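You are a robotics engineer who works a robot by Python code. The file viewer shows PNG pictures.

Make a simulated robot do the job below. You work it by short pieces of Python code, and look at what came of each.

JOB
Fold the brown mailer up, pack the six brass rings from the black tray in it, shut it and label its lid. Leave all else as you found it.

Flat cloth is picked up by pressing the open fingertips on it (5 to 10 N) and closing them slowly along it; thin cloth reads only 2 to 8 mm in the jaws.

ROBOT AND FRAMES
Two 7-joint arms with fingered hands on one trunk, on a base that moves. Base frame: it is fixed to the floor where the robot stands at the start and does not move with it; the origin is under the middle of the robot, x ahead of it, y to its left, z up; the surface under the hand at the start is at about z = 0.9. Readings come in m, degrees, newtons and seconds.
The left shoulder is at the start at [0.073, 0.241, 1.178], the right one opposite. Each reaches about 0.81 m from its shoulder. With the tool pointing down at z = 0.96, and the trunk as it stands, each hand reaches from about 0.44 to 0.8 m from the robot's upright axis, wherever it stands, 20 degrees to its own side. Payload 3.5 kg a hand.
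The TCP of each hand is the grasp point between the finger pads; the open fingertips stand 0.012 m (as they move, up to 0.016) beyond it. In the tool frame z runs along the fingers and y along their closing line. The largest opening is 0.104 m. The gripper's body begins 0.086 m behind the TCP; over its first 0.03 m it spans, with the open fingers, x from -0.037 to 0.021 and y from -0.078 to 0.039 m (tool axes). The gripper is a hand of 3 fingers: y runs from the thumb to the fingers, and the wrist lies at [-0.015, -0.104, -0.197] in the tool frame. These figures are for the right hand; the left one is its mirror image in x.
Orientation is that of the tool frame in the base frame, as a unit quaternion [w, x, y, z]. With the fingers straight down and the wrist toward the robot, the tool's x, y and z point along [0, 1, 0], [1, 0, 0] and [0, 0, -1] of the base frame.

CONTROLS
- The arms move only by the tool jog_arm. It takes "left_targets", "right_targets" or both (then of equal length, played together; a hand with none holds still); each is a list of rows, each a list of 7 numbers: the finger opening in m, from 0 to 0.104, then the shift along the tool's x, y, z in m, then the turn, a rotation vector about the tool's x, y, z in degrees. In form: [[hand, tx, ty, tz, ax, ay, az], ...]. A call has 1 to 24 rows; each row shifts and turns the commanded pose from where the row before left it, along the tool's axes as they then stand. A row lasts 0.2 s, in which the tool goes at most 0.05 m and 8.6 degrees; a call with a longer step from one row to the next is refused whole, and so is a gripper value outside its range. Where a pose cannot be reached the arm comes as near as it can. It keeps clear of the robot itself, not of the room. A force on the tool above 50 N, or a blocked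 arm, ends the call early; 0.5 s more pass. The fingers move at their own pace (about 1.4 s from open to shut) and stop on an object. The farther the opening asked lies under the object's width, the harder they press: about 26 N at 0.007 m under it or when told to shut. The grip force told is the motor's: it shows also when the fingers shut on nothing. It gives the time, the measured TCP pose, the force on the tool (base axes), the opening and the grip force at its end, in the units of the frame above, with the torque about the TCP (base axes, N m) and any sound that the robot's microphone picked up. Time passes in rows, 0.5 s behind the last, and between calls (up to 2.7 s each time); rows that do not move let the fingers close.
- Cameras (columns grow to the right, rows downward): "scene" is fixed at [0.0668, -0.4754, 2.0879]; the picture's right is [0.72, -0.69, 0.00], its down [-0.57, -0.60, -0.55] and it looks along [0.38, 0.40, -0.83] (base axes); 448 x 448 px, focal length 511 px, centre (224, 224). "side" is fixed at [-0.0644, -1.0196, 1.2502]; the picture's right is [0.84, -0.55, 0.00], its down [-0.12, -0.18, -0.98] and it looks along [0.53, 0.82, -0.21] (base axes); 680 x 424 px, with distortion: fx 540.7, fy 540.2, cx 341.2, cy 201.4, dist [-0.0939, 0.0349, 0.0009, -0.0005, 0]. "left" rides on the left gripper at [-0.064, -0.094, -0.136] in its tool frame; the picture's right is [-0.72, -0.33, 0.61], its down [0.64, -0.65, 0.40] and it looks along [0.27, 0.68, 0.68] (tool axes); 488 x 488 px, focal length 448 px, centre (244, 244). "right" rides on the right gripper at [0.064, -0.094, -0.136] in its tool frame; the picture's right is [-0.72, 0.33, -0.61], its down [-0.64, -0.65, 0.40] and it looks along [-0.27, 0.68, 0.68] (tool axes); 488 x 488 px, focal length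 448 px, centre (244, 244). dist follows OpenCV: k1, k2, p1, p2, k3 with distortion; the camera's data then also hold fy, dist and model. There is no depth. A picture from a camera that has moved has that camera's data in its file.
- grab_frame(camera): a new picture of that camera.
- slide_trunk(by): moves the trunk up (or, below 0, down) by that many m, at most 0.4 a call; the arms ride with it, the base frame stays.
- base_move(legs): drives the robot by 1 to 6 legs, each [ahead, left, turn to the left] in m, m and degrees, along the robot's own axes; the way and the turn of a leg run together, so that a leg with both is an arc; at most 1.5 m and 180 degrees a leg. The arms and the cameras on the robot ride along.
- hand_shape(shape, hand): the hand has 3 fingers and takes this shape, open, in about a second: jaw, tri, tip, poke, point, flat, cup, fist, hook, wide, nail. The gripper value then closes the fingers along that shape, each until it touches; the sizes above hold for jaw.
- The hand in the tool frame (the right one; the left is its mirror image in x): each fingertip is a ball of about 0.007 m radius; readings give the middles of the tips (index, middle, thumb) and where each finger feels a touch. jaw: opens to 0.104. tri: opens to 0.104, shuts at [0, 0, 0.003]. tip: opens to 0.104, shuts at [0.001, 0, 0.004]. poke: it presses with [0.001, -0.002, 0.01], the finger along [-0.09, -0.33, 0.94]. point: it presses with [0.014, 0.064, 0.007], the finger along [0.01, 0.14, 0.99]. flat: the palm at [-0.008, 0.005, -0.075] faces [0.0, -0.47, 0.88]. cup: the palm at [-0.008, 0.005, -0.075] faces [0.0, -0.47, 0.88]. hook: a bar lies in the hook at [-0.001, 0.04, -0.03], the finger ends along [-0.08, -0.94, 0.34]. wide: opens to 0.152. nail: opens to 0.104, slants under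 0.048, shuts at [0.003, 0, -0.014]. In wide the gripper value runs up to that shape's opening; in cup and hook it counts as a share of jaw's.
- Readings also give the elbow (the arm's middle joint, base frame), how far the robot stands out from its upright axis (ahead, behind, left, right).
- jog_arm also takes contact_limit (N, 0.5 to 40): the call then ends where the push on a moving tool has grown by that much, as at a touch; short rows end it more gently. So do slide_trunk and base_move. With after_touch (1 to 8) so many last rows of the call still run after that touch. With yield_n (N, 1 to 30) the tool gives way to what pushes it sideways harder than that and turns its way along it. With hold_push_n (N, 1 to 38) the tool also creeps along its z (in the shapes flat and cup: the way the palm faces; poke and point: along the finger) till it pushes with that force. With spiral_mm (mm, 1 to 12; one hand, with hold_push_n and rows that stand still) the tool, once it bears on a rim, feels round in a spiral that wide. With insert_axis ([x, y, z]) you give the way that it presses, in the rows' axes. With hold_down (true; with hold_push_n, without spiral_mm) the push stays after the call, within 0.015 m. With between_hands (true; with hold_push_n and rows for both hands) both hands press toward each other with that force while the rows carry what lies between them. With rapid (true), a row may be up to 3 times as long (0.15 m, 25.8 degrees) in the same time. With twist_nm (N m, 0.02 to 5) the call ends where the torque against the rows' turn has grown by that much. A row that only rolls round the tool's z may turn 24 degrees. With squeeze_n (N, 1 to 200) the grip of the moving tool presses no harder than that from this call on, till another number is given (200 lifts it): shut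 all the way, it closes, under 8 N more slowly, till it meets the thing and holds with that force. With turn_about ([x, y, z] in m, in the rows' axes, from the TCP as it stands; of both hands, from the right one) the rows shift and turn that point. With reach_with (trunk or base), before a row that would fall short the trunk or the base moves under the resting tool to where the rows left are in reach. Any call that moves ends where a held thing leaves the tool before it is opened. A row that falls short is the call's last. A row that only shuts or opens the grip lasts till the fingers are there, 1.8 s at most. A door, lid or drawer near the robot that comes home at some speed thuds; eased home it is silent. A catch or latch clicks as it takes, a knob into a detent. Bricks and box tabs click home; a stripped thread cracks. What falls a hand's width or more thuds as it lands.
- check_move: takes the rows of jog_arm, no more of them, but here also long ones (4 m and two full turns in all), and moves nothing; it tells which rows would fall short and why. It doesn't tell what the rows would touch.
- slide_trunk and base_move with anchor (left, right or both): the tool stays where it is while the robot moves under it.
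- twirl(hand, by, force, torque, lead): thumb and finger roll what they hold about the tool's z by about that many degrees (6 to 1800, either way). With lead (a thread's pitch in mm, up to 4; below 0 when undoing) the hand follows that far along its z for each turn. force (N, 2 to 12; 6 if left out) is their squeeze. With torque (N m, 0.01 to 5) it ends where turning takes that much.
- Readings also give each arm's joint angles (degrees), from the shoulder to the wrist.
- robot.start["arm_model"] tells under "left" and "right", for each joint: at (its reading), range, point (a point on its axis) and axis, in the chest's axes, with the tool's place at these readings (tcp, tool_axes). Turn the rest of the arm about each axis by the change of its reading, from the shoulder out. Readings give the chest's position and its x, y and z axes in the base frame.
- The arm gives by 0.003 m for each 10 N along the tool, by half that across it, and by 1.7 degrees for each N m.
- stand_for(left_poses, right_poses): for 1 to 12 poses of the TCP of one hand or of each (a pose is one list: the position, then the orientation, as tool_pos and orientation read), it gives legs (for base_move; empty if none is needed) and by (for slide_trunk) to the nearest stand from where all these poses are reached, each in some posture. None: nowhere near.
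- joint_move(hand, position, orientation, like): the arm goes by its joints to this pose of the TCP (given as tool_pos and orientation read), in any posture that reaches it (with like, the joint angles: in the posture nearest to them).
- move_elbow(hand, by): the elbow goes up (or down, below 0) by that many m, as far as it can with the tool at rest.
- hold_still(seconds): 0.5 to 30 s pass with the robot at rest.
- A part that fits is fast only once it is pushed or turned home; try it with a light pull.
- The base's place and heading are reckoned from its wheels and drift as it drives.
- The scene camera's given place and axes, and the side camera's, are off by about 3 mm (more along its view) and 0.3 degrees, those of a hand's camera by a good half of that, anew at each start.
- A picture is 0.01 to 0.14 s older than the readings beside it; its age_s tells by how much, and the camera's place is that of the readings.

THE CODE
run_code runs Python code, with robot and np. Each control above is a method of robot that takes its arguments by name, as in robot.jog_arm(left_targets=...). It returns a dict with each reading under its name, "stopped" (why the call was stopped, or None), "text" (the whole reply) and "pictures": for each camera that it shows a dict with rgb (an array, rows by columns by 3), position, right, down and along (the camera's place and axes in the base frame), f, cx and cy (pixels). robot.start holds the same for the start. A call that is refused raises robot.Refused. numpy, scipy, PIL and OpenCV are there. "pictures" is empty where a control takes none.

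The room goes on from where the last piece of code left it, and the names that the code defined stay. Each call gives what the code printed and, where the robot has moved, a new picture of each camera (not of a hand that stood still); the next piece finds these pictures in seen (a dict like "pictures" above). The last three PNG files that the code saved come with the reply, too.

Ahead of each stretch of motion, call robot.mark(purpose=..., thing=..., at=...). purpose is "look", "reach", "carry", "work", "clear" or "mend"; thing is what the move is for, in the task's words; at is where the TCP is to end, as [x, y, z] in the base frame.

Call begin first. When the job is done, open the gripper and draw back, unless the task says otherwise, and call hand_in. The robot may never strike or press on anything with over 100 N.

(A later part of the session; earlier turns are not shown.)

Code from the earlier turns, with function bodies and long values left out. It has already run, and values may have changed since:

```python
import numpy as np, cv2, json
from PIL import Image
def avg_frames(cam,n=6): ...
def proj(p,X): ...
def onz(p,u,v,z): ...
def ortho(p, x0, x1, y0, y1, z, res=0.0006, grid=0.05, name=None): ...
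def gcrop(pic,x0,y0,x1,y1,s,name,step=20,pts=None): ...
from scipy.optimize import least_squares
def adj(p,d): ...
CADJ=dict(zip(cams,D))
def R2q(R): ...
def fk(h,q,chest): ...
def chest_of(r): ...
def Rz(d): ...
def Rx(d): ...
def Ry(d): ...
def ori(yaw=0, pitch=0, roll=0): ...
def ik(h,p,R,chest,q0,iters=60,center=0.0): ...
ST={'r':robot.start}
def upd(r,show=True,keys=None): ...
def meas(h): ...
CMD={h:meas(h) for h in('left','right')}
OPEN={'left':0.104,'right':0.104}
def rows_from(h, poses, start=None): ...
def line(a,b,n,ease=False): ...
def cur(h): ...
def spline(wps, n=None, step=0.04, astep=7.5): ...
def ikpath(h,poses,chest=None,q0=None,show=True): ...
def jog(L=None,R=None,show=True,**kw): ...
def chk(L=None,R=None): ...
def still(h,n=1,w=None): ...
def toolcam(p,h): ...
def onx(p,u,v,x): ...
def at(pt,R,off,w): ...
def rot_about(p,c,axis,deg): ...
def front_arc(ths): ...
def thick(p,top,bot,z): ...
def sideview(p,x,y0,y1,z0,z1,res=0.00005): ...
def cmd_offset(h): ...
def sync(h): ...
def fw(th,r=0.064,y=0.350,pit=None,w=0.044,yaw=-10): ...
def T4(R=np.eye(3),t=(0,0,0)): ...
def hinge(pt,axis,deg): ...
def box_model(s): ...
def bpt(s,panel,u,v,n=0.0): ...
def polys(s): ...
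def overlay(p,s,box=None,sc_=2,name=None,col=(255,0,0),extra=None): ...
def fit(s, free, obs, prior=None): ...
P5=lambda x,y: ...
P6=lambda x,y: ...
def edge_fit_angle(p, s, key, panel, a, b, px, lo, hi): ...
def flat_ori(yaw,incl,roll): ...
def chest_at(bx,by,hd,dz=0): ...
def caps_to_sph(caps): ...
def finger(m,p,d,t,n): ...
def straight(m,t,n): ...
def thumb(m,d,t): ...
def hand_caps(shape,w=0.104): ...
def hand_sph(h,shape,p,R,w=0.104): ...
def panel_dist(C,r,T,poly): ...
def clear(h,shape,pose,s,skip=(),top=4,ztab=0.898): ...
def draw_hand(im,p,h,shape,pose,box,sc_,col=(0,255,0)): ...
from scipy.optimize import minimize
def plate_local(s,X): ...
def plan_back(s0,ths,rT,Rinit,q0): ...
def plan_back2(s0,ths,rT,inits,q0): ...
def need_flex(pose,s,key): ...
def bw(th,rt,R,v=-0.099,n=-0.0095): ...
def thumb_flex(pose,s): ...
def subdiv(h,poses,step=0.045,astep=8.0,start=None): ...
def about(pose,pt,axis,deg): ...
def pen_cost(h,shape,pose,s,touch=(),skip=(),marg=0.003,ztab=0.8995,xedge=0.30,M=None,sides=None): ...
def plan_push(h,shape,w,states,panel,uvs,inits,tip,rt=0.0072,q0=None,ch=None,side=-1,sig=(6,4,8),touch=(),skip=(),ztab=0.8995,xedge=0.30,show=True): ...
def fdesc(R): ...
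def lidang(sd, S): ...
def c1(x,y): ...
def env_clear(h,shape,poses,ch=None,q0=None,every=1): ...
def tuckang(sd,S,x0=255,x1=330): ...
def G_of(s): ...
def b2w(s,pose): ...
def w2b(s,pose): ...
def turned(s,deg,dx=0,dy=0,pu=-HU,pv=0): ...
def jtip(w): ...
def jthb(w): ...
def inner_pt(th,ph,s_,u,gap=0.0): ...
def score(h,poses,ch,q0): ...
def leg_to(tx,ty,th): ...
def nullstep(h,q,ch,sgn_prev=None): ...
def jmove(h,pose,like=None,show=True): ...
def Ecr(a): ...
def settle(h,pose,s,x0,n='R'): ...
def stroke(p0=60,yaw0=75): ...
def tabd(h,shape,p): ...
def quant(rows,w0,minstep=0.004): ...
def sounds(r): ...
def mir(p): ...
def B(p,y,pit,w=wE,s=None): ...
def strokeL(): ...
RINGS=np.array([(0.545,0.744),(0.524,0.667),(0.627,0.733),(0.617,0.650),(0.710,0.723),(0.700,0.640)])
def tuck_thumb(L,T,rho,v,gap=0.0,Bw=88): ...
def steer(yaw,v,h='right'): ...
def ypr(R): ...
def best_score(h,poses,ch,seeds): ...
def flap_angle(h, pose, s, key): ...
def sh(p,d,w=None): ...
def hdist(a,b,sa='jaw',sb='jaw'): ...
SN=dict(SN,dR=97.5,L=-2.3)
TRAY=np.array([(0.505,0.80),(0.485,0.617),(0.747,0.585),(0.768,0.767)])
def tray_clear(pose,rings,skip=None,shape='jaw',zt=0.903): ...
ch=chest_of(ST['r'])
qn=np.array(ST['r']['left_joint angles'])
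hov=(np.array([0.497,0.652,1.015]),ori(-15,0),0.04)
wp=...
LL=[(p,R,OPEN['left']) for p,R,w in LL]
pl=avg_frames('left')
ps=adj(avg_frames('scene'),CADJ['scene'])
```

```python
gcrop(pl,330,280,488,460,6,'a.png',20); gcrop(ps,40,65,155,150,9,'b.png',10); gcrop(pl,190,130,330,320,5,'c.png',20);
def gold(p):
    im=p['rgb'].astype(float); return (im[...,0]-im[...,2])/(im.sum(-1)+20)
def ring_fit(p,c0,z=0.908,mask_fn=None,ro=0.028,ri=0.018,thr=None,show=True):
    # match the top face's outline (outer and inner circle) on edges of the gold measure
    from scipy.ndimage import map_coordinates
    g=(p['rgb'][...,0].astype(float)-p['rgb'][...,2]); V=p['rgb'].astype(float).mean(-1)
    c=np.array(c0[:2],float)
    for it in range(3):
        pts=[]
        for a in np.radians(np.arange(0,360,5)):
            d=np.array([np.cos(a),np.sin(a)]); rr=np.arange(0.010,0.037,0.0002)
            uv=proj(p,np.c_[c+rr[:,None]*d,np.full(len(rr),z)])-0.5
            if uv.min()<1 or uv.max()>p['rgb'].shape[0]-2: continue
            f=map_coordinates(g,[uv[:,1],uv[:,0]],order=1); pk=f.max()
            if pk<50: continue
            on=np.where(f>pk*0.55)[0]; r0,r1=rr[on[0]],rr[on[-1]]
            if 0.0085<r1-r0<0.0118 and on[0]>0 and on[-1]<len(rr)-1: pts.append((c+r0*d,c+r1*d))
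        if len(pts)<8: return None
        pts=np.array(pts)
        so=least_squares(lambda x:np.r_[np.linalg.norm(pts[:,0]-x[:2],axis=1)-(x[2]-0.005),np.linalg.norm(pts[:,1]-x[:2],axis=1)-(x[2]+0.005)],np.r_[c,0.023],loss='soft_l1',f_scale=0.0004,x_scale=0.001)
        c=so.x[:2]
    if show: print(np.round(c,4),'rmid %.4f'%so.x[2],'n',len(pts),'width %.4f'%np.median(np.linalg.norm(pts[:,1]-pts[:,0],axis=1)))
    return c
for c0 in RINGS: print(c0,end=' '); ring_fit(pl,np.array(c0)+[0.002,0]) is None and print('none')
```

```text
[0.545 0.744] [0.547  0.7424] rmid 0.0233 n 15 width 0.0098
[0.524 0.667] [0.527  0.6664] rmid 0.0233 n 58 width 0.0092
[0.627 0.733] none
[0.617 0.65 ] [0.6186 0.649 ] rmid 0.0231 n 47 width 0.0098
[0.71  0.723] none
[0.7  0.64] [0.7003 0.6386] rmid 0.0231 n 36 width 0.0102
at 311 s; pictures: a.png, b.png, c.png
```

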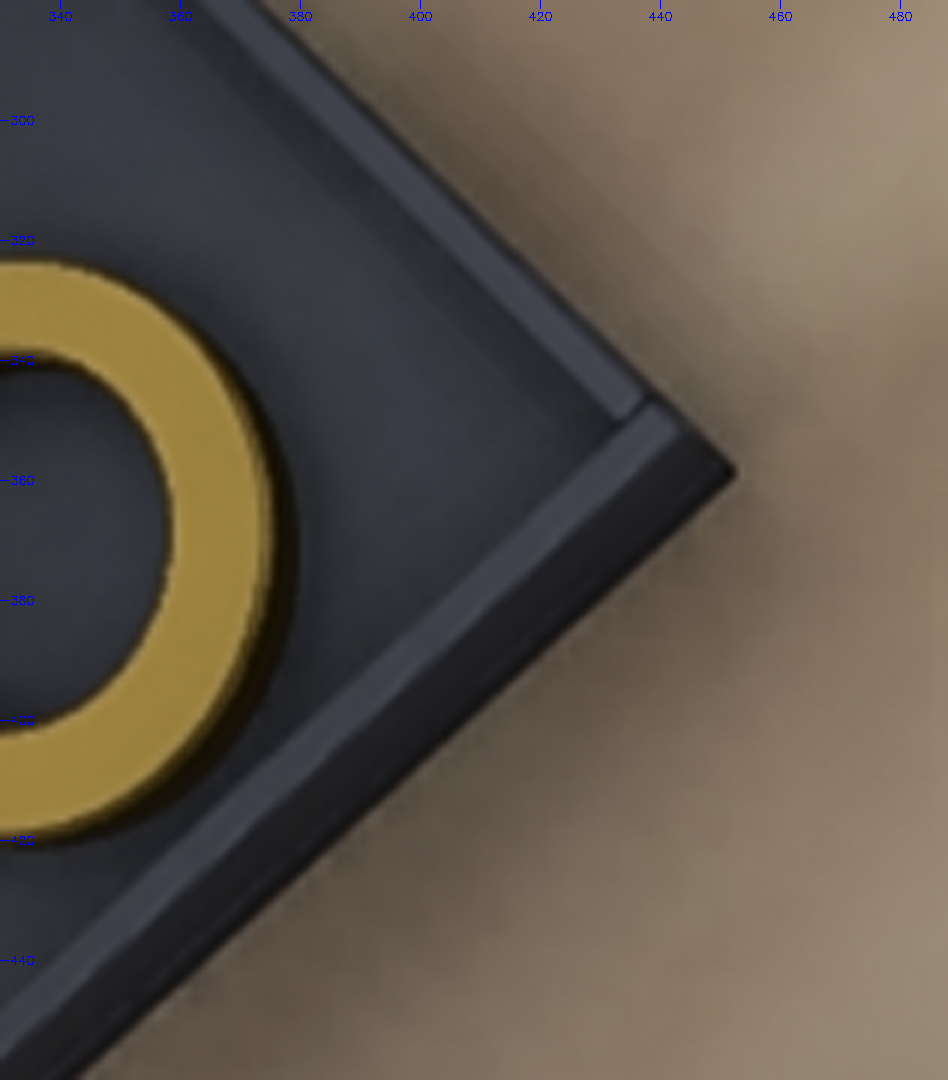

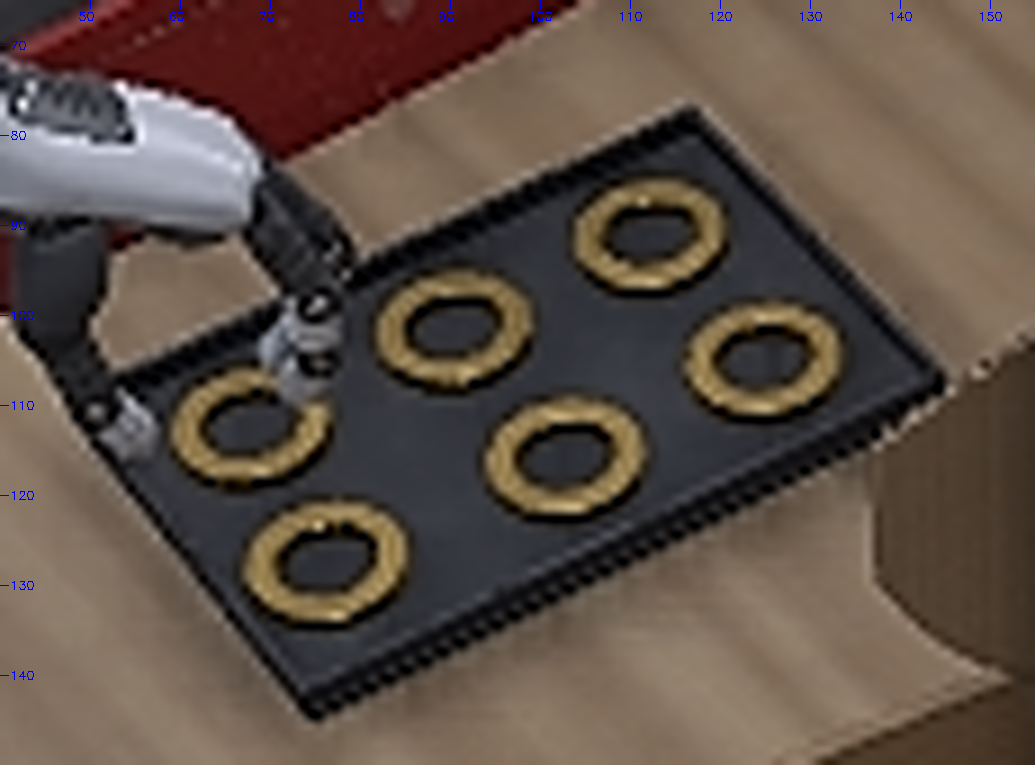

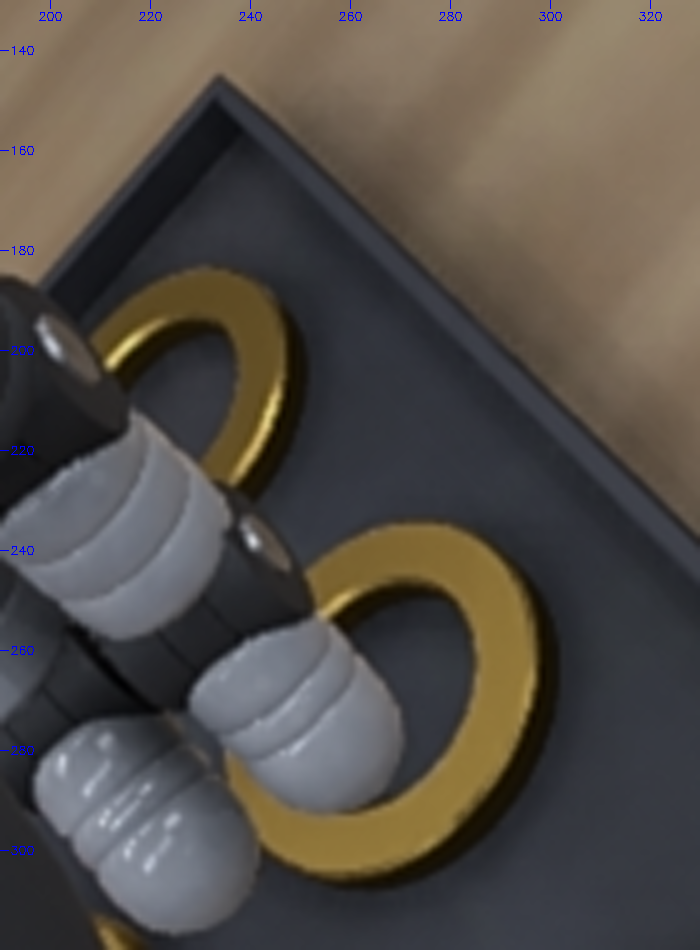

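```python
cb=onz(pl,452.7,358.5,0.8995); print(cb)
zs=np.arange(0.905,0.93,0.0005); e=[np.linalg.norm(proj(pl,np.r_[cb[:2],z])-[443.5,351]) for z in zs]; zr=zs[np.argmin(e)]; print('rim z',zr,min(e))
c1=onz(pl,443.5,351,zr); c2=onz(pl,233.8,144.5,zr); f2=onz(pl,330,456.5,zr); print(c1,c2,f2, 'inner corner',onz(pl,433,350.5,zr))
ex=(c2-c1)[:2]; Lx=np.linalg.norm(ex); ex/=Lx; ey=np.array([-ex[1],ex[0]]); print(Lx,np.degrees(np.arctan2(ex[1],ex[0])))
print([np.round(onz(ps,u,v,zr),4) for u,v in[(74.8,142.3),(145,106.3),(117,76.6)]])
print('floor at far corner',[ (z,np.round(proj(pl,np.r_[c2[:2]-0.004*ex+0.004*ey,z]),1)) for z in(0.901,0.903,0.905,zr)])
def blob(p,c0,z):
    g=(p['rgb'][...,0].astype(float)-p['rgb'][...,2]); yy,xx=np.mgrid[:g.shape[0],:g.shape[1]]
    from scipy.ndimage import map_coordinates
    best=None
    a=np.radians(np.arange(0,360,10)); d=np.c_[np.cos(a),np.sin(a)]
    f=lambda c:-map_coordinates(g,(proj(p,np.c_[c+0.023*d,np.full(36,z)])-0.5)[:,::-1].T,order=3).mean()
    return minimize(f,np.array(c0,float),method='Nelder-Mead',options=dict(xatol=1e-5,initial_simplex=np.array(c0)+np.array([[0,0],[.002,0],[0,.002]]))).x
RS=np.array([blob(ps,c,0.908) for c in RINGS]); print(np.round(RS,4))
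```

```text
[0.4809 0.6166 0.8995]
rim z 0.9154999999999989 0.5421525540892542
[0.4809 0.6163 0.9155] [0.7375 0.5838 0.9155] [0.491  0.6977 0.9155] inner corner [0.485  0.6193 0.9155]
0.2586223915386544 -7.209800850661677
[array([0.4793, 0.6138, 0.9155]), array([0.734 , 0.5881, 0.9155]), array([0.7546, 0.7649, 0.9155])]
floor at far corner [(0.901, array([242.6, 158.1])), (0.903, array([241.3, 156.9])), (0.905, array([239.9, 155.8])), (np.float64(0.9154999999999989), array([232.7, 149.7]))]
[[0.5399 0.7442]
 [0.5213 0.6696]
 [0.6219 0.7349]
 [0.6123 0.6535]
 [0.7034 0.7256]
 [0.6941 0.6444]]
at 311 s; pictures: none, as the robot has not moved
```

```python
RINGS=np.array([(0.547,0.7424),(0.527,0.6664),(0.6285,0.7315),(0.6186,0.649),(0.7098,0.7208),(0.7003,0.6386)])
cc=c1[:2]; TRAY=np.array([cc+0.00175*(ex+ey),cc+(Lx-0.00175)*ex+0.00175*ey,cc+(Lx-0.00175)*ex+0.178*ey,cc+0.00175*ex+0.178*ey])
def tray_clear(pose,rings,skip=None,shape='jaw',zt=0.903):
    C,r_,n=hand_sph('left',shape,*pose); best=[]; d=[]
    for a,b in zip(TRAY,np.roll(TRAY,-1,0)):
        t=np.clip(((C[:,:2]-a)@(b-a))/((b-a)@(b-a)),0,1); dh=np.maximum(np.linalg.norm(C[:,:2]-(a+t[:,None]*(b-a)),axis=1)-0.00175,0)
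        d.append(np.hypot(dh,np.maximum(C[:,2]-0.9155,0))-r_)
    d=np.min(d,0); best.append((round(d.min()*1e3),str(n[d.argmin()]))); dd=[]
    for k,c in enumerate(rings):
        if k==skip or c is None: continue
        dh=np.maximum(np.abs(np.linalg.norm(C[:,:2]-np.array(c[:2]),axis=1)-0.023)-0.005,0); dd.append(np.hypot(dh,np.maximum(C[:,2]-zt-0.005,0))-r_)
    if dd:
        d=np.min(dd,0); best.append((round(d.min()*1e3),str(n[d.argmin()])))
    return best
ch=chest_of(ST['r']); qn=np.array([80,65,-80,105,80,-50,10.])
for k,c in enumerate(RINGS):
    out=[]
    for yaw in range(-100,51,10):
        R=ori(yaw,0); p=(np.array([c[0],c[1],0.9135])-R@np.array([0.0012,0,0]),R,0.065)
        t=tray_clear(p,RINGS,k); s_,Q=score('left',[(p[0]+[0,0,0.08],p[1],p[2]),p],ch,qn)
        out.append('%d:%d/%d(%d)'%(yaw,t[0][0],t[1][0],s_))
    print(k,' '.join(out))
```

```text
0 -100:-7/4(20) -90:-7/3(26) -80:-5/6(32) -70:-2/10(39) -60:2/16(45) -50:7/15(44) -40:2/10(39) -30:-1/7(35) -20:-3/6(31) -10:-4/7(28) 0:-3/6(25) 10:-1/7(24) 20:1/10(24) 30:2/15(24) 40:-2/14(19) 50:-5/8(14)
1 -100:2/2(28) -90:1/5(33) -80:2/10(39) -70:3/16(42) -60:1/22(37) -50:-4/24(32) -40:-8/19(28) -30:-8/16(24) -20:-8/16(21) -10:-8/17(19) 0:-8/16(18) 10:-8/18(17) 20:-8/20(18) 30:-5/14(19) 40:0/8(15) 50:6/4(13)
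2 -100:-6/8(10) -90:-6/7(19) -80:-4/8(26) -70:-1/11(32) -60:3/15(39) -50:8/15(45) -40:13/10(49) -30:20/7(51) -20:27/6(51) -10:29/6(48) 0:21/6(44) 10:14/7(39) 20:8/10(34) 30:3/15(29) 40:-2/21(24) 50:-4/17(20)
3 -100:-4/6(20) -90:-4/7(27) -80:-4/10(33) -70:-2/15(39) -60:1/21(44) -50:5/16(48) -40:10/10(50) -30:15/7(47) -20:22/6(44) -10:30/7(42) 0:31/7(39) 10:24/7(34) 20:18/10(29) 30:12/15(25) 40:6/16(21) 50:2/11(18)
4 -100:-6/8(-63) -90:-6/7(-52) -80:-4/7(-37) -70:-1/10(-21) -60:0/15(-2) -50:-4/21(34) -40:-6/15(45) -30:-7/10(49) -20:-7/7(51) -10:-7/5(50) 0:-7/6(47) 10:-7/9(44) 20:-6/14(39) 30:-4/20(34) 40:-1/23(30) 50:-4/16(26)
5 -100:-4/6(-44) -90:-4/7(-30) -80:-4/10(-13) -70:-2/15(23) -60:0/20(39) -50:-4/22(44) -40:-7/16(48) -30:-7/11(50) -20:-7/7(50) -10:-7/6(47) 0:-7/7(44) 10:-7/10(39) 20:-7/15(34) 30:-5/21(30) 40:-1/16(26) 50:2/11(22)
at 311 s; pictures: none, as the robot has not moved
```

```python
def ringpose(c,yaw,z,w=0.066,dy=0.0):
    R=ori(yaw,0); return (np.array([c[0],c[1],z])-R@np.array([0.0015,dy,0]),R,w)
g=ringpose(RINGS[3],-35,0.945)
LL=spline([cur('left'),(np.array([0.585,0.651,0.995]),ori(-29,0),0.066),g],step=0.035); LL=[(p,R,0.066) for p,R,w in LL]
c=chk(L=LL)
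robot.mark(purpose='reach',thing='brass ring',at=[float(RINGS[3][0]),float(RINGS[3][1]),0.915])
r=jog(L=LL+[LL[-1]])
pl=avg_frames('left')
for c0 in RINGS: print(c0,end=' '); ring_fit(pl,np.array(c0)) is None and print('none')
p,R=meas('left'); T=p+np.array(r['left_fingertips'])@R.T
gcrop(pl,0,0,488,488,2,'a.png',40,pts=proj(pl,T));
```

```text
every row is in reach
t 312.8 stopped None
  left [0.6199, 0.6493, 0.9457] F [-0.4, 0.5, -0.1] w 0.0656 0.0 q [115, 55, -119, 93, 94, -38, 8]
  right [0.4941, 0.0618, 1.0506] F [-0.6, 0.7, 0.8] w 0.0083 0.2 q [77, 81, -66, 99, 138, -47, -58]
  extra {"left joints allow a turn about the tool's z of": [80.0, -160.0]}
   left meas-cmd mm [2.2 1.5 0.7] deg [ 0.6  0.2 -0.1] tips [[-0.0059, 0.0384, 0.0035], [0.0117, 0.0396, 0.0036], [-0.0002, -0.0404, 0.0029]]
[0.547  0.7424] none
[0.527  0.6664] none
[0.6285 0.7315] none
[0.6186 0.649 ] [0.6183 0.6482] rmid 0.0235 n 59 width 0.0098
[0.7098 0.7208] [0.7124 0.7208] rmid 0.0241 n 22 width 0.0104
[0.7003 0.6386] [0.7013 0.6378] rmid 0.0234 n 19 width 0.0102
at 313 s; pictures: scene, left, side, a.png
```

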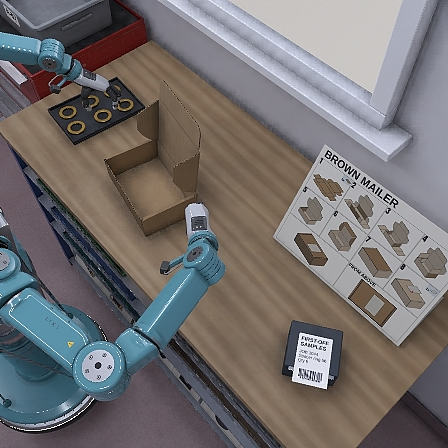

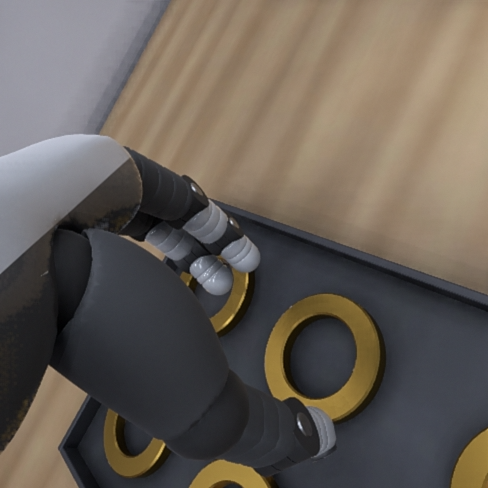

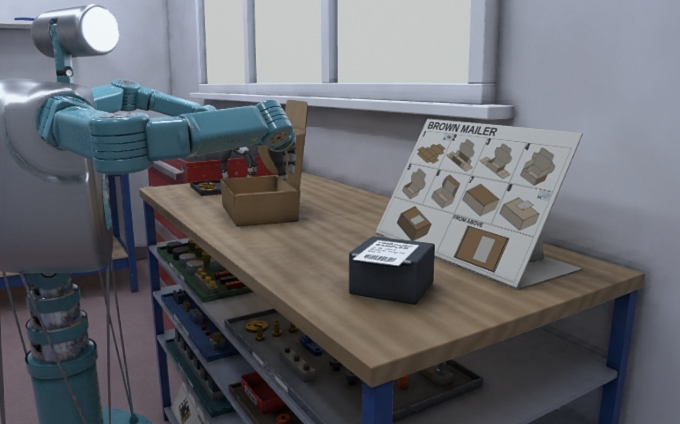

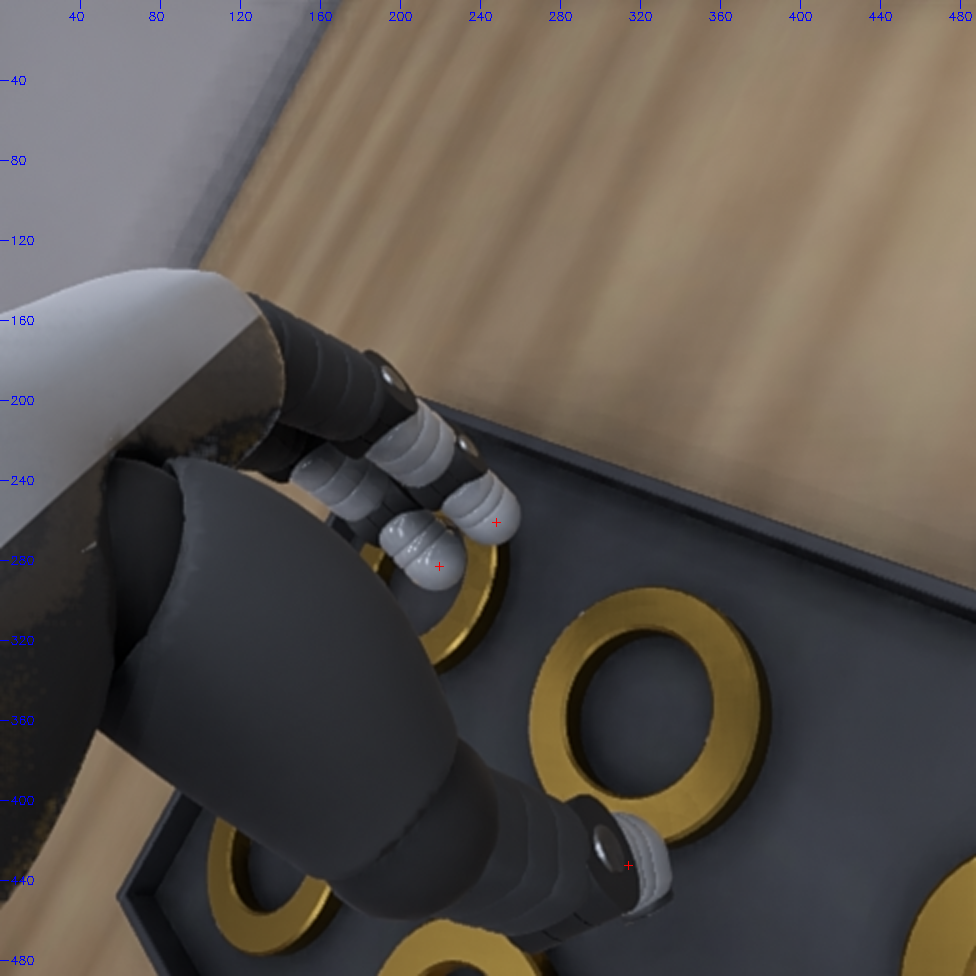

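```python
g=ringpose(np.array([0.6175,0.6484])-[0.0012,0.0008],-35,0.9185)
r=jog(L=line(cur('left'),g,3))
r=jog(L=still('left',3),hold_push_n=4); print(r.get('left_touch'))
r=jog(L=still('left',1,w=0.0),hold_push_n=4,squeeze_n=10); print(r.get('left_touch'))
pl=avg_frames('left'); gcrop(pl,150,180,450,480,3,'a.png',40);
```

```text
t 313.9 stopped None
  left [0.6173, 0.6489, 0.9209] F [-0.2, -0.7, -0.4] w 0.0656 0.1 q [112, 54, -120, 94, 90, -35, 10]
  right [0.494, 0.0618, 1.0505] F [-0.1, -0.3, -1.0] w 0.0083 0.0 q [77, 81, -66, 99, 138, -47, -58]
  extra {"left joints allow a turn about the tool's z of": [80.0, -170.0]}
   left meas-cmd mm [1.9 2.5 2.4] deg [ 0.6  0.2 -0.1] tips [[-0.0059, 0.0384, 0.0035], [0.0117, 0.0396, 0.0036], [-0.0002, -0.0404, 0.0029]]
t 315.0 stopped None
  left [0.617, 0.6476, 0.9178] F [-0.7, 0.8, 2.1] w 0.0659 0.0 q [112, 54, -120, 93, 90, -34, 10]
  right [0.4939, 0.0617, 1.0505] F [0.2, -0.7, 0.4] w 0.0083 0.1 q [77, 81, -66, 99, 138, -47, -58]
  extra {'left_mean force': [-0.15, 0.14, 1.26], 'left_touch': [[-0.0102, 0.0415, 0.0118], [0.0068, 0.0388, 0.0113], None], 'right_mean force': [-0.16, 0.13, 0.34], "left joints allow a turn about the tool's z of": [0.0, 0.0]}
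   left meas-cmd mm [ 1.6  1.2 -0.7] deg [ 0.5  0.1 -0.2] tips [[-0.0059, 0.0384, 0.0035], [0.0113, 0.0387, 0.0026], [-0.0002, -0.0404, 0.0029]]
   (cmd reset to measured)
[[-0.0102, 0.0415, 0.0118], [0.0068, 0.0388, 0.0113], None]
t 316.9 stopped None
  left [0.6173, 0.6475, 0.9181] F [1.3, 0.1, 2.7] w 0.0465 10.4 q [112, 54, -120, 93, 90, -34, 10]
  right [0.4939, 0.0616, 1.0504] F [-0.9, 0.6, 0.1] w 0.0083 0.0 q [77, 81, -66, 99, 138, -47, -58]
  extra {'left_touch': [[-0.0058, 0.0235, 0.0061], [0.0095, 0.0211, 0.0058], [-0.0003, -0.0324, 0.0045]], "left joints allow a turn about the tool's z of": [0.0, 0.0]}
   left meas-cmd mm [ 0.3 -0.1  0.3] deg [-0.  -0.2 -0. ] tips [[-0.0057, 0.0265, 0.0044], [0.0101, 0.0252, 0.0039], [0.0, -0.0366, 0.0033]]
   (cmd reset to measured)
[[-0.0058, 0.0235, 0.0061], [0.0095, 0.0211, 0.0058], [-0.0003, -0.0324, 0.0045]]
at 317 s; pictures: scene, left, side, a.png
```

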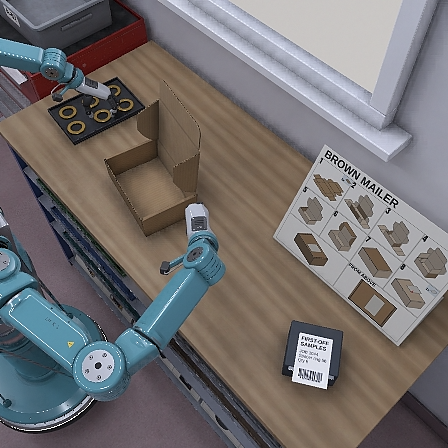

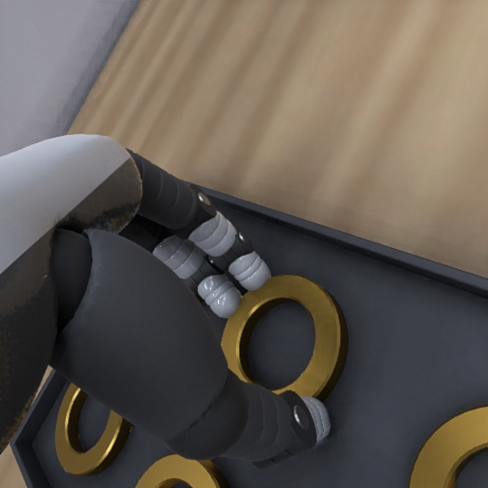

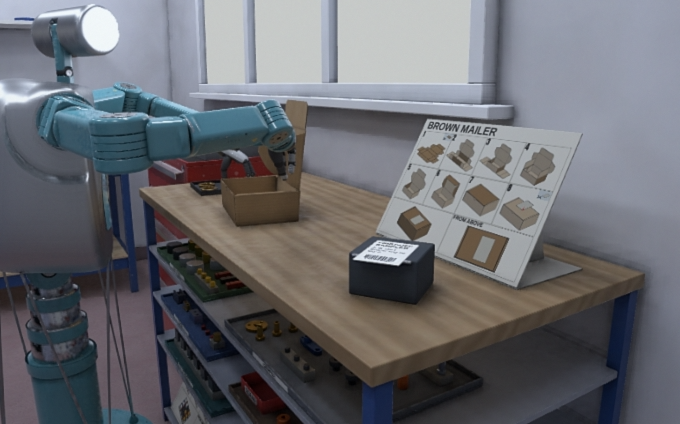

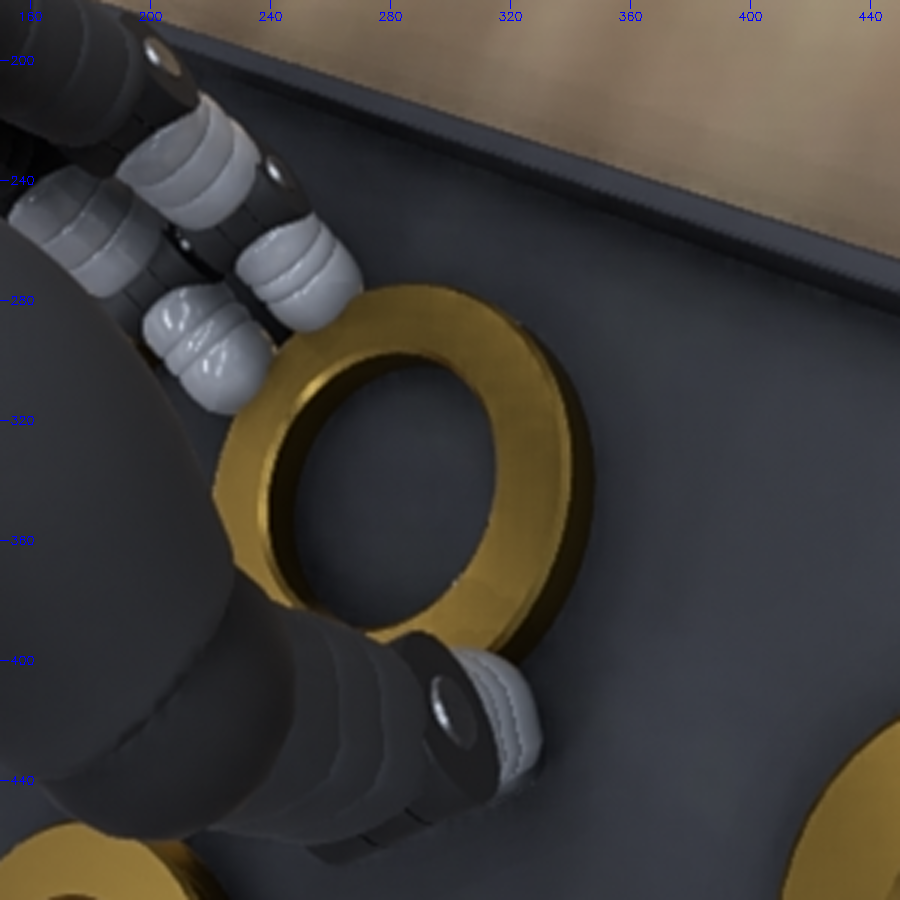

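```python
sync('left'); print(CMD['left'][0]-meas('left')[0])
p0,R0=CMD['left']
robot.mark(purpose='carry',thing='brass ring',at=[float(x) for x in B((0,-0.05,0.013),-30,0)[0]])
r=jog(L=[(p0+[0,0,dz],R0,0.0) for dz in(0.006,0.014,0.024,0.036)]); print(r.get('left_touch'))
pl=avg_frames('left'); gcrop(pl,150,180,450,480,3,'a.png',40)
p,R=meas('left')
for z in(0.003,0.005,0.007):
    c=ring_fit(pl,(p+R@[0.002,-0.005,0])[:2],z=p[2]-z)
    if c is not None: print(z,R.T@(np.r_[c,p[2]-z]-p))
```

```text
[ 0.0001  0.0008 -0.0026]
t 318.1 stopped None
  left [0.6166, 0.6481, 0.9512] F [-0.2, 0.0, -1.8] w 0.0363 10.1 q [115, 55, -118, 94, 92, -39, 9]
  right [0.4941, 0.0617, 1.0505] F [0.0, 0.4, 0.2] w 0.0083 0.1 q [77, 81, -66, 99, 138, -47, -58]
  extra {'left_touch': [[-0.0062, 0.0174, 0.0054], [0.0089, 0.0153, 0.0061], [-0.0012, -0.0371, 0.0111]], "left joints allow a turn about the tool's z of": [80.0, -170.0]}
   left meas-cmd mm [-0.8 -0.2 -0.3] deg [0.1 0.3 0.1] tips [[-0.0058, 0.0212, 0.0034], [0.0111, 0.0193, 0.0043], [-0.0001, -0.0342, 0.0031]]
[[-0.0062, 0.0174, 0.0054], [0.0089, 0.0153, 0.0061], [-0.0012, -0.0371, 0.0111]]
[0.6058 0.6536] rmid 0.0229 n 39 width 0.0096
0.003 [-0.0018 -0.012   0.0031]
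[0.6072 0.6536] rmid 0.0232 n 39 width 0.0096
0.005 [-0.0009 -0.0108  0.0051]
[0.6088 0.6538] rmid 0.0236 n 39 width 0.0098
0.007 [ 0.0001 -0.0096  0.0071]
at 318 s; pictures: scene, left, side, a.png
```

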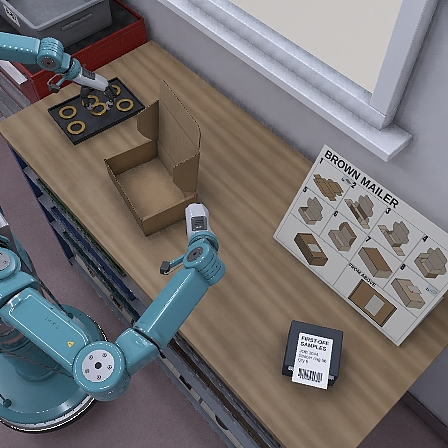

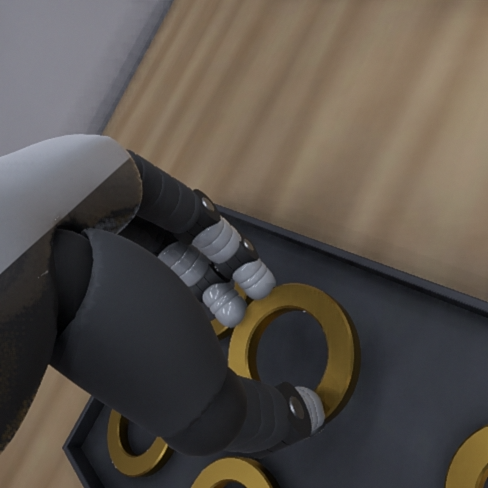

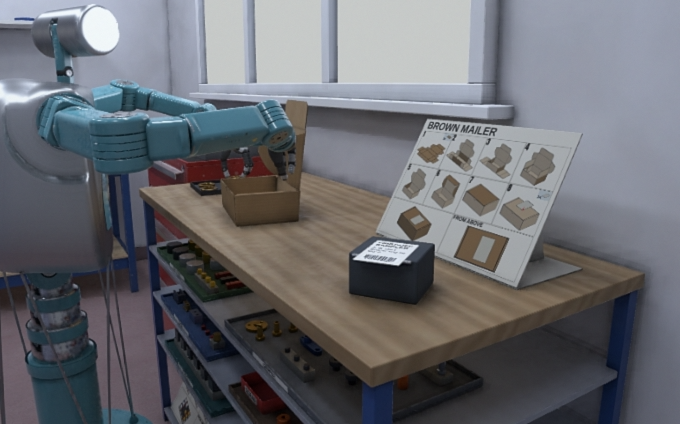

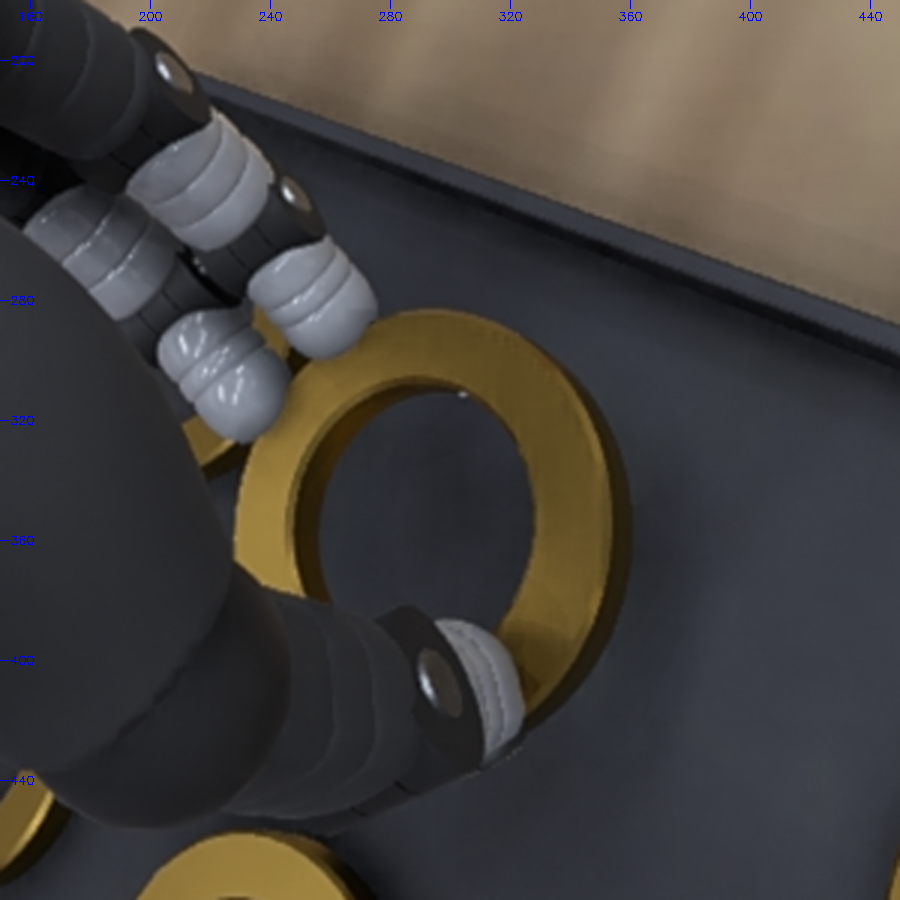

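```python
pl_a=pl
r=upd(robot.hold_still(seconds=1.5)); print(r['left_fingertips'])
pl=avg_frames('left')
Image.fromarray(np.hstack([gcrop(pl_a,200,240,400,460,3,None,40),gcrop(pl,200,240,400,460,3,None,40)])).save('a.png')
a=cv2.cvtColor(pl_a['rgb'],cv2.COLOR_RGB2GRAY).astype(np.float32)[290:420,300:370]; b=cv2.cvtColor(pl['rgb'],cv2.COLOR_RGB2GRAY).astype(np.float32)[290:420,300:370]
print(cv2.phaseCorrelate(a,b,cv2.createHanningWindow(a.shape[::-1],cv2.CV_32F)))
pd=adj(avg_frames('side',10),CADJ['side']); gcrop(pd,200,130,280,200,12,'b.png',10)
pr=avg_frames('right'); gcrop(pr,0,0,244,200,4,'c.png',20);
```

```text
t 319.6 stopped None
  left [0.6164, 0.6481, 0.9512] F [0.0, 0.1, -0.3] w 0.0359 9.8 q [115, 55, -118, 94, 92, -39, 9]
  right [0.4941, 0.0618, 1.0504] F [-0.9, 0.1, -0.2] w 0.0083 0.1 q [77, 81, -66, 99, 138, -47, -58]
  extra {'left_mean force': [-0.1, 0.01, -0.71], 'left_touch': [[-0.0052, 0.0167, 0.0049], [0.0099, 0.0153, 0.0064], [-0.0015, -0.0377, 0.011]], 'right_mean force': [0.07, -0.07, 0.04]}
[[-0.0058, 0.0212, 0.0034], [0.0111, 0.0193, 0.0043], [-0.0001, -0.0342, 0.0031]]
((0.07630681728809918, 0.5612505430339212), 1.1065985285205606)
at 320 s; pictures: scene, side, a.png, b.png, c.png
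```

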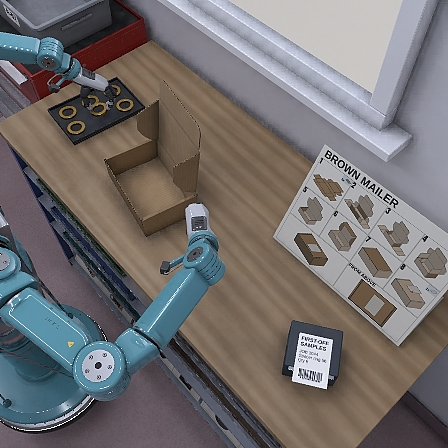

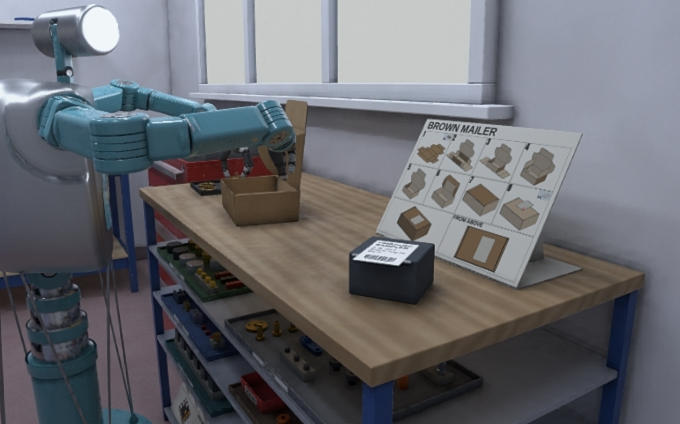

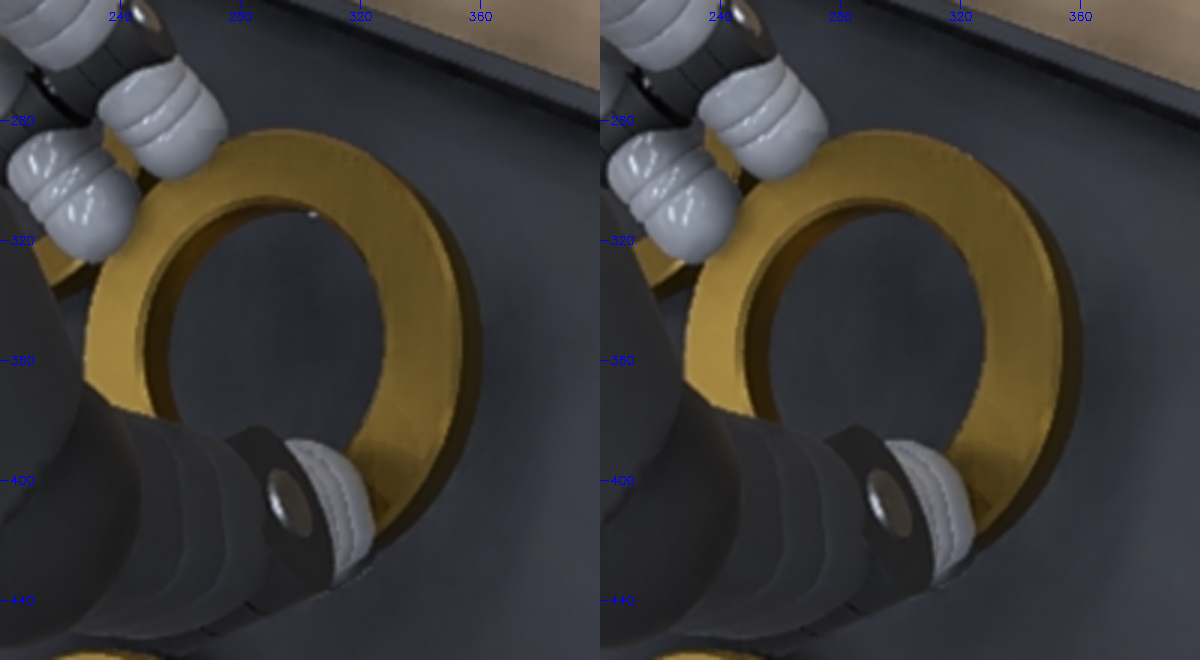

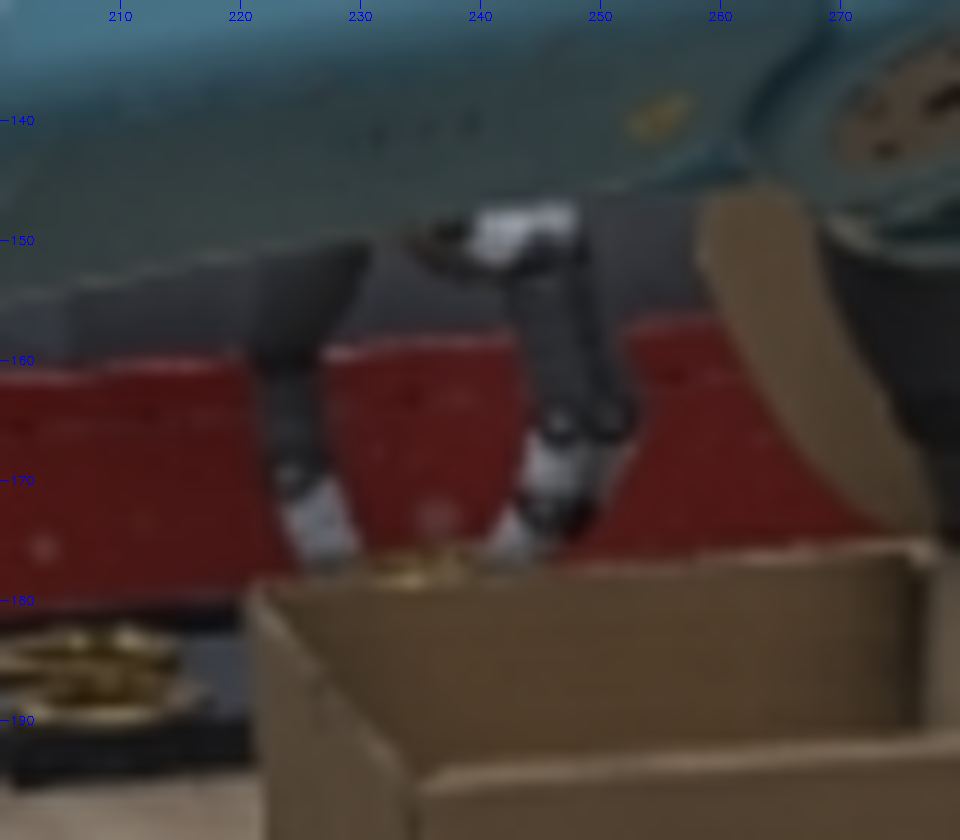

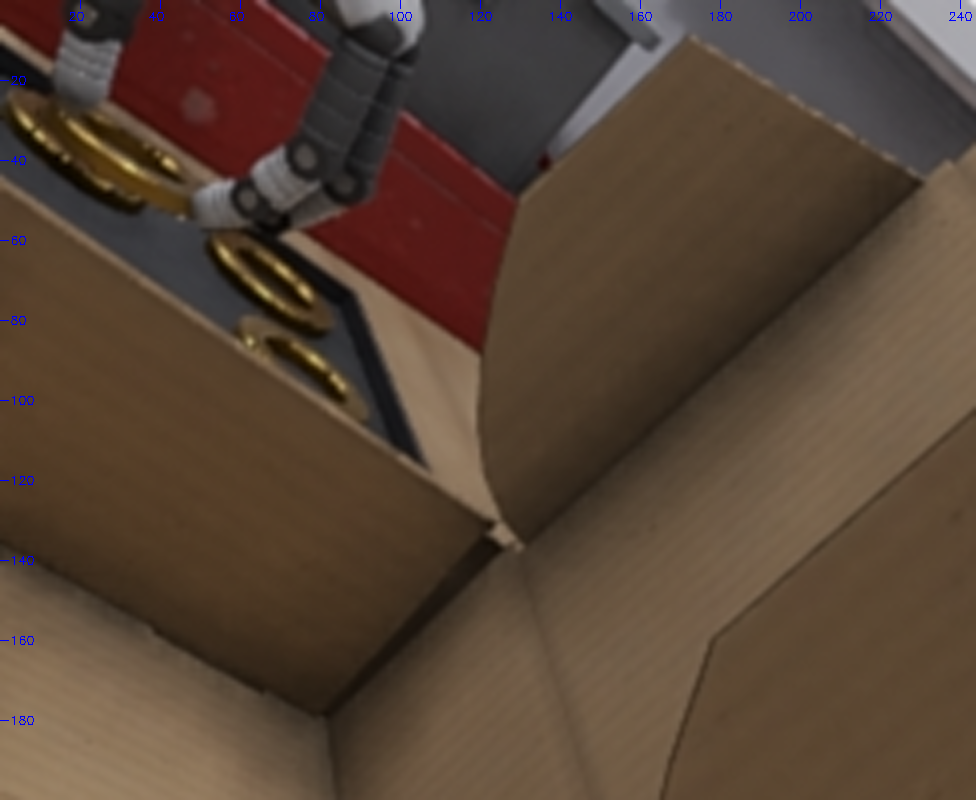

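```python
def carry_path(start,u,v,yawb,zend,w=0.0,step=0.03,zc=0.122,wchk=0.05,shape='jaw',show=True):
    p0=start[0]; y0=ypr(start[1])[0]-SN['yaw']
    wp=[start]
    if p0[2]<0.97: wp.append((np.array([p0[0]-0.004,p0[1]-0.008,0.975]),start[1],w))
    b0=w2b(SN,start)[0]
    wp+=[B((-0.055+0.35*(b0[0]+0.055),0.22,zc-0.006),0.5*(y0+yawb),0,w),B((-0.042,0.115,zc),0.25*y0+0.75*yawb,0,w)]
    if v<0.02: wp.append(B((-0.02,v+0.035,zc-0.008),yawb,0,w))
    wp+=[B((u-0.003,v+0.002,0.075),yawb,0,w),B((u,v,0.04),yawb,0,w)]
    P=spline(wp,step=step,astep=6)+line(wp[-1],B((u,v,zend),yawb,0,w),3,ease=False)
    cl=[clear('left',shape,(p[0],p[1],wchk),SN,top=1,skip=('floor',),ztab=0.8)[0] for p in P]
    if show: print(len(P),'min clear',min(cl),[c[0] for c in cl])
    return P
P=carry_path(cur('left'),0.004,-0.062,-14,0.0165)
for p in P[-2:]: print(clear('left','jaw',(p[0],p[1],0.068),SN,top=4))
print(min(hdist((p[0],p[1],0.05),cur('right')) for p in P))
c=chk(L=P[:24]); print(len(P))
```

```text
20 min clear (14, 'dL', 'm1') [166, 175, 150, 123, 94, 69, 46, 26, 14, 16, 34, 34, 35, 35, 26, 17, 18, 19, 21, 22]
[(13, 'floor', 'th3'), (17, 'table', 'th3'), (18, 'B', 'm1'), (21, 'dR', 'i1')]
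[(5, 'floor', 'th3'), (9, 'table', 'th3'), (17, 'B', 'm1'), (22, 'F', 'th1')]
(135, 'palm', 'i2')
every row is in reach
20
at 320 s; pictures: scene, side
```

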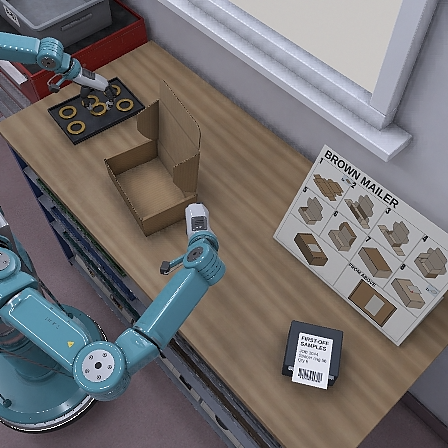

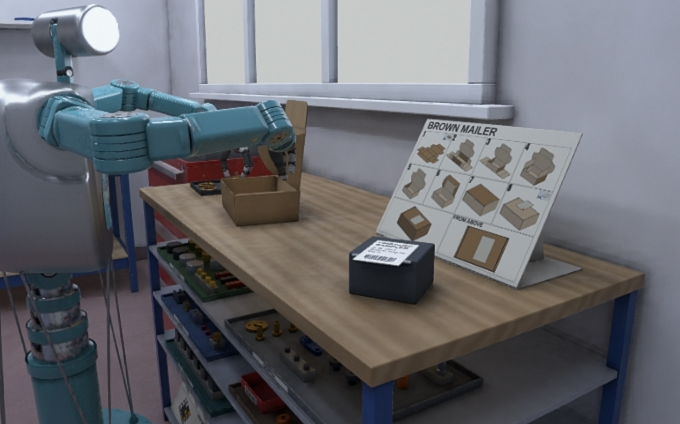

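```python
def carry_path(start,u,v,yawb,zend,w=0.0,step=0.03,zc=0.122,wchk=0.05,shape='jaw',show=True,uc=-0.048):
    p0=start[0]; y0=ypr(start[1])[0]-SN['yaw']
    wp=[start]
    if p0[2]<0.97: wp.append((np.array([p0[0]-0.004,p0[1]-0.008,0.975]),start[1],w))
    b0=w2b(SN,start)[0]
    wp+=[B((uc-0.013+0.3*(b0[0]-uc+0.013),0.22,zc-0.006),0.5*(y0+yawb),0,w),B((uc,0.115,zc),0.25*y0+0.75*yawb,0,w)]
    if v<0.02: wp.append(B((-0.02,v+0.035,zc-0.008),yawb,0,w))
    wp+=[B((u-0.003,v+0.002,0.075),yawb,0,w),B((u,v,0.04),yawb,0,w)]
    P=spline(wp,step=step,astep=6)+line(wp[-1],B((u,v,zend),yawb,0,w),3,ease=False)
    cl=[clear('left',shape,(p[0],p[1],wchk),SN,top=1,skip=('floor',),ztab=0.8)[0] for p in P]
    if show: print(len(P),'min clear',min(cl),[c[0] for c in cl])
    return P
P=carry_path(cur('left'),0.004,-0.062,-14,0.0165)
r=jog(L=P); print(sounds(r))
pl=avg_frames('left'); overlay(pl,SN,None,2,'a.png');
```

```text
20 min clear (17, 'dR', 'i1') [166, 175, 151, 124, 95, 70, 47, 32, 20, 19, 33, 33, 35, 35, 27, 17, 18, 19, 21, 22]
t 322.1 stopped stopped in row 11 (left hand): the held thing left the tool; the commanded pose is now the measured one
  left [0.5141, 0.4224, 1.0235] F [0.8, -1.1, -0.4] w 0.016 0.0 q [125, 27, -112, 112, 73, -56, 70]
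  right [0.494, 0.0624, 1.0506] F [0.4, 0.4, 0.7] w 0.0083 0.0 q [76, 81, -65, 99, 138, -47, -59]
  extra {"left joints allow a turn about the tool's z of": [150.0, -160.0], 'stopped in row 11 (left hand)': 'the held thing left the tool; the commanded pose is now the measured one'}
   left meas-cmd mm [ -6.  180.6 105. ] deg [ 0.   0.4 -1.7] tips [[-0.0058, 0.0128, 0.0032], [0.0116, 0.0124, 0.0034], [0.0002, -0.0178, 0.0038]]
   (cmd reset to measured)
{}
at 322 s; pictures: scene, left, side, a.png
```

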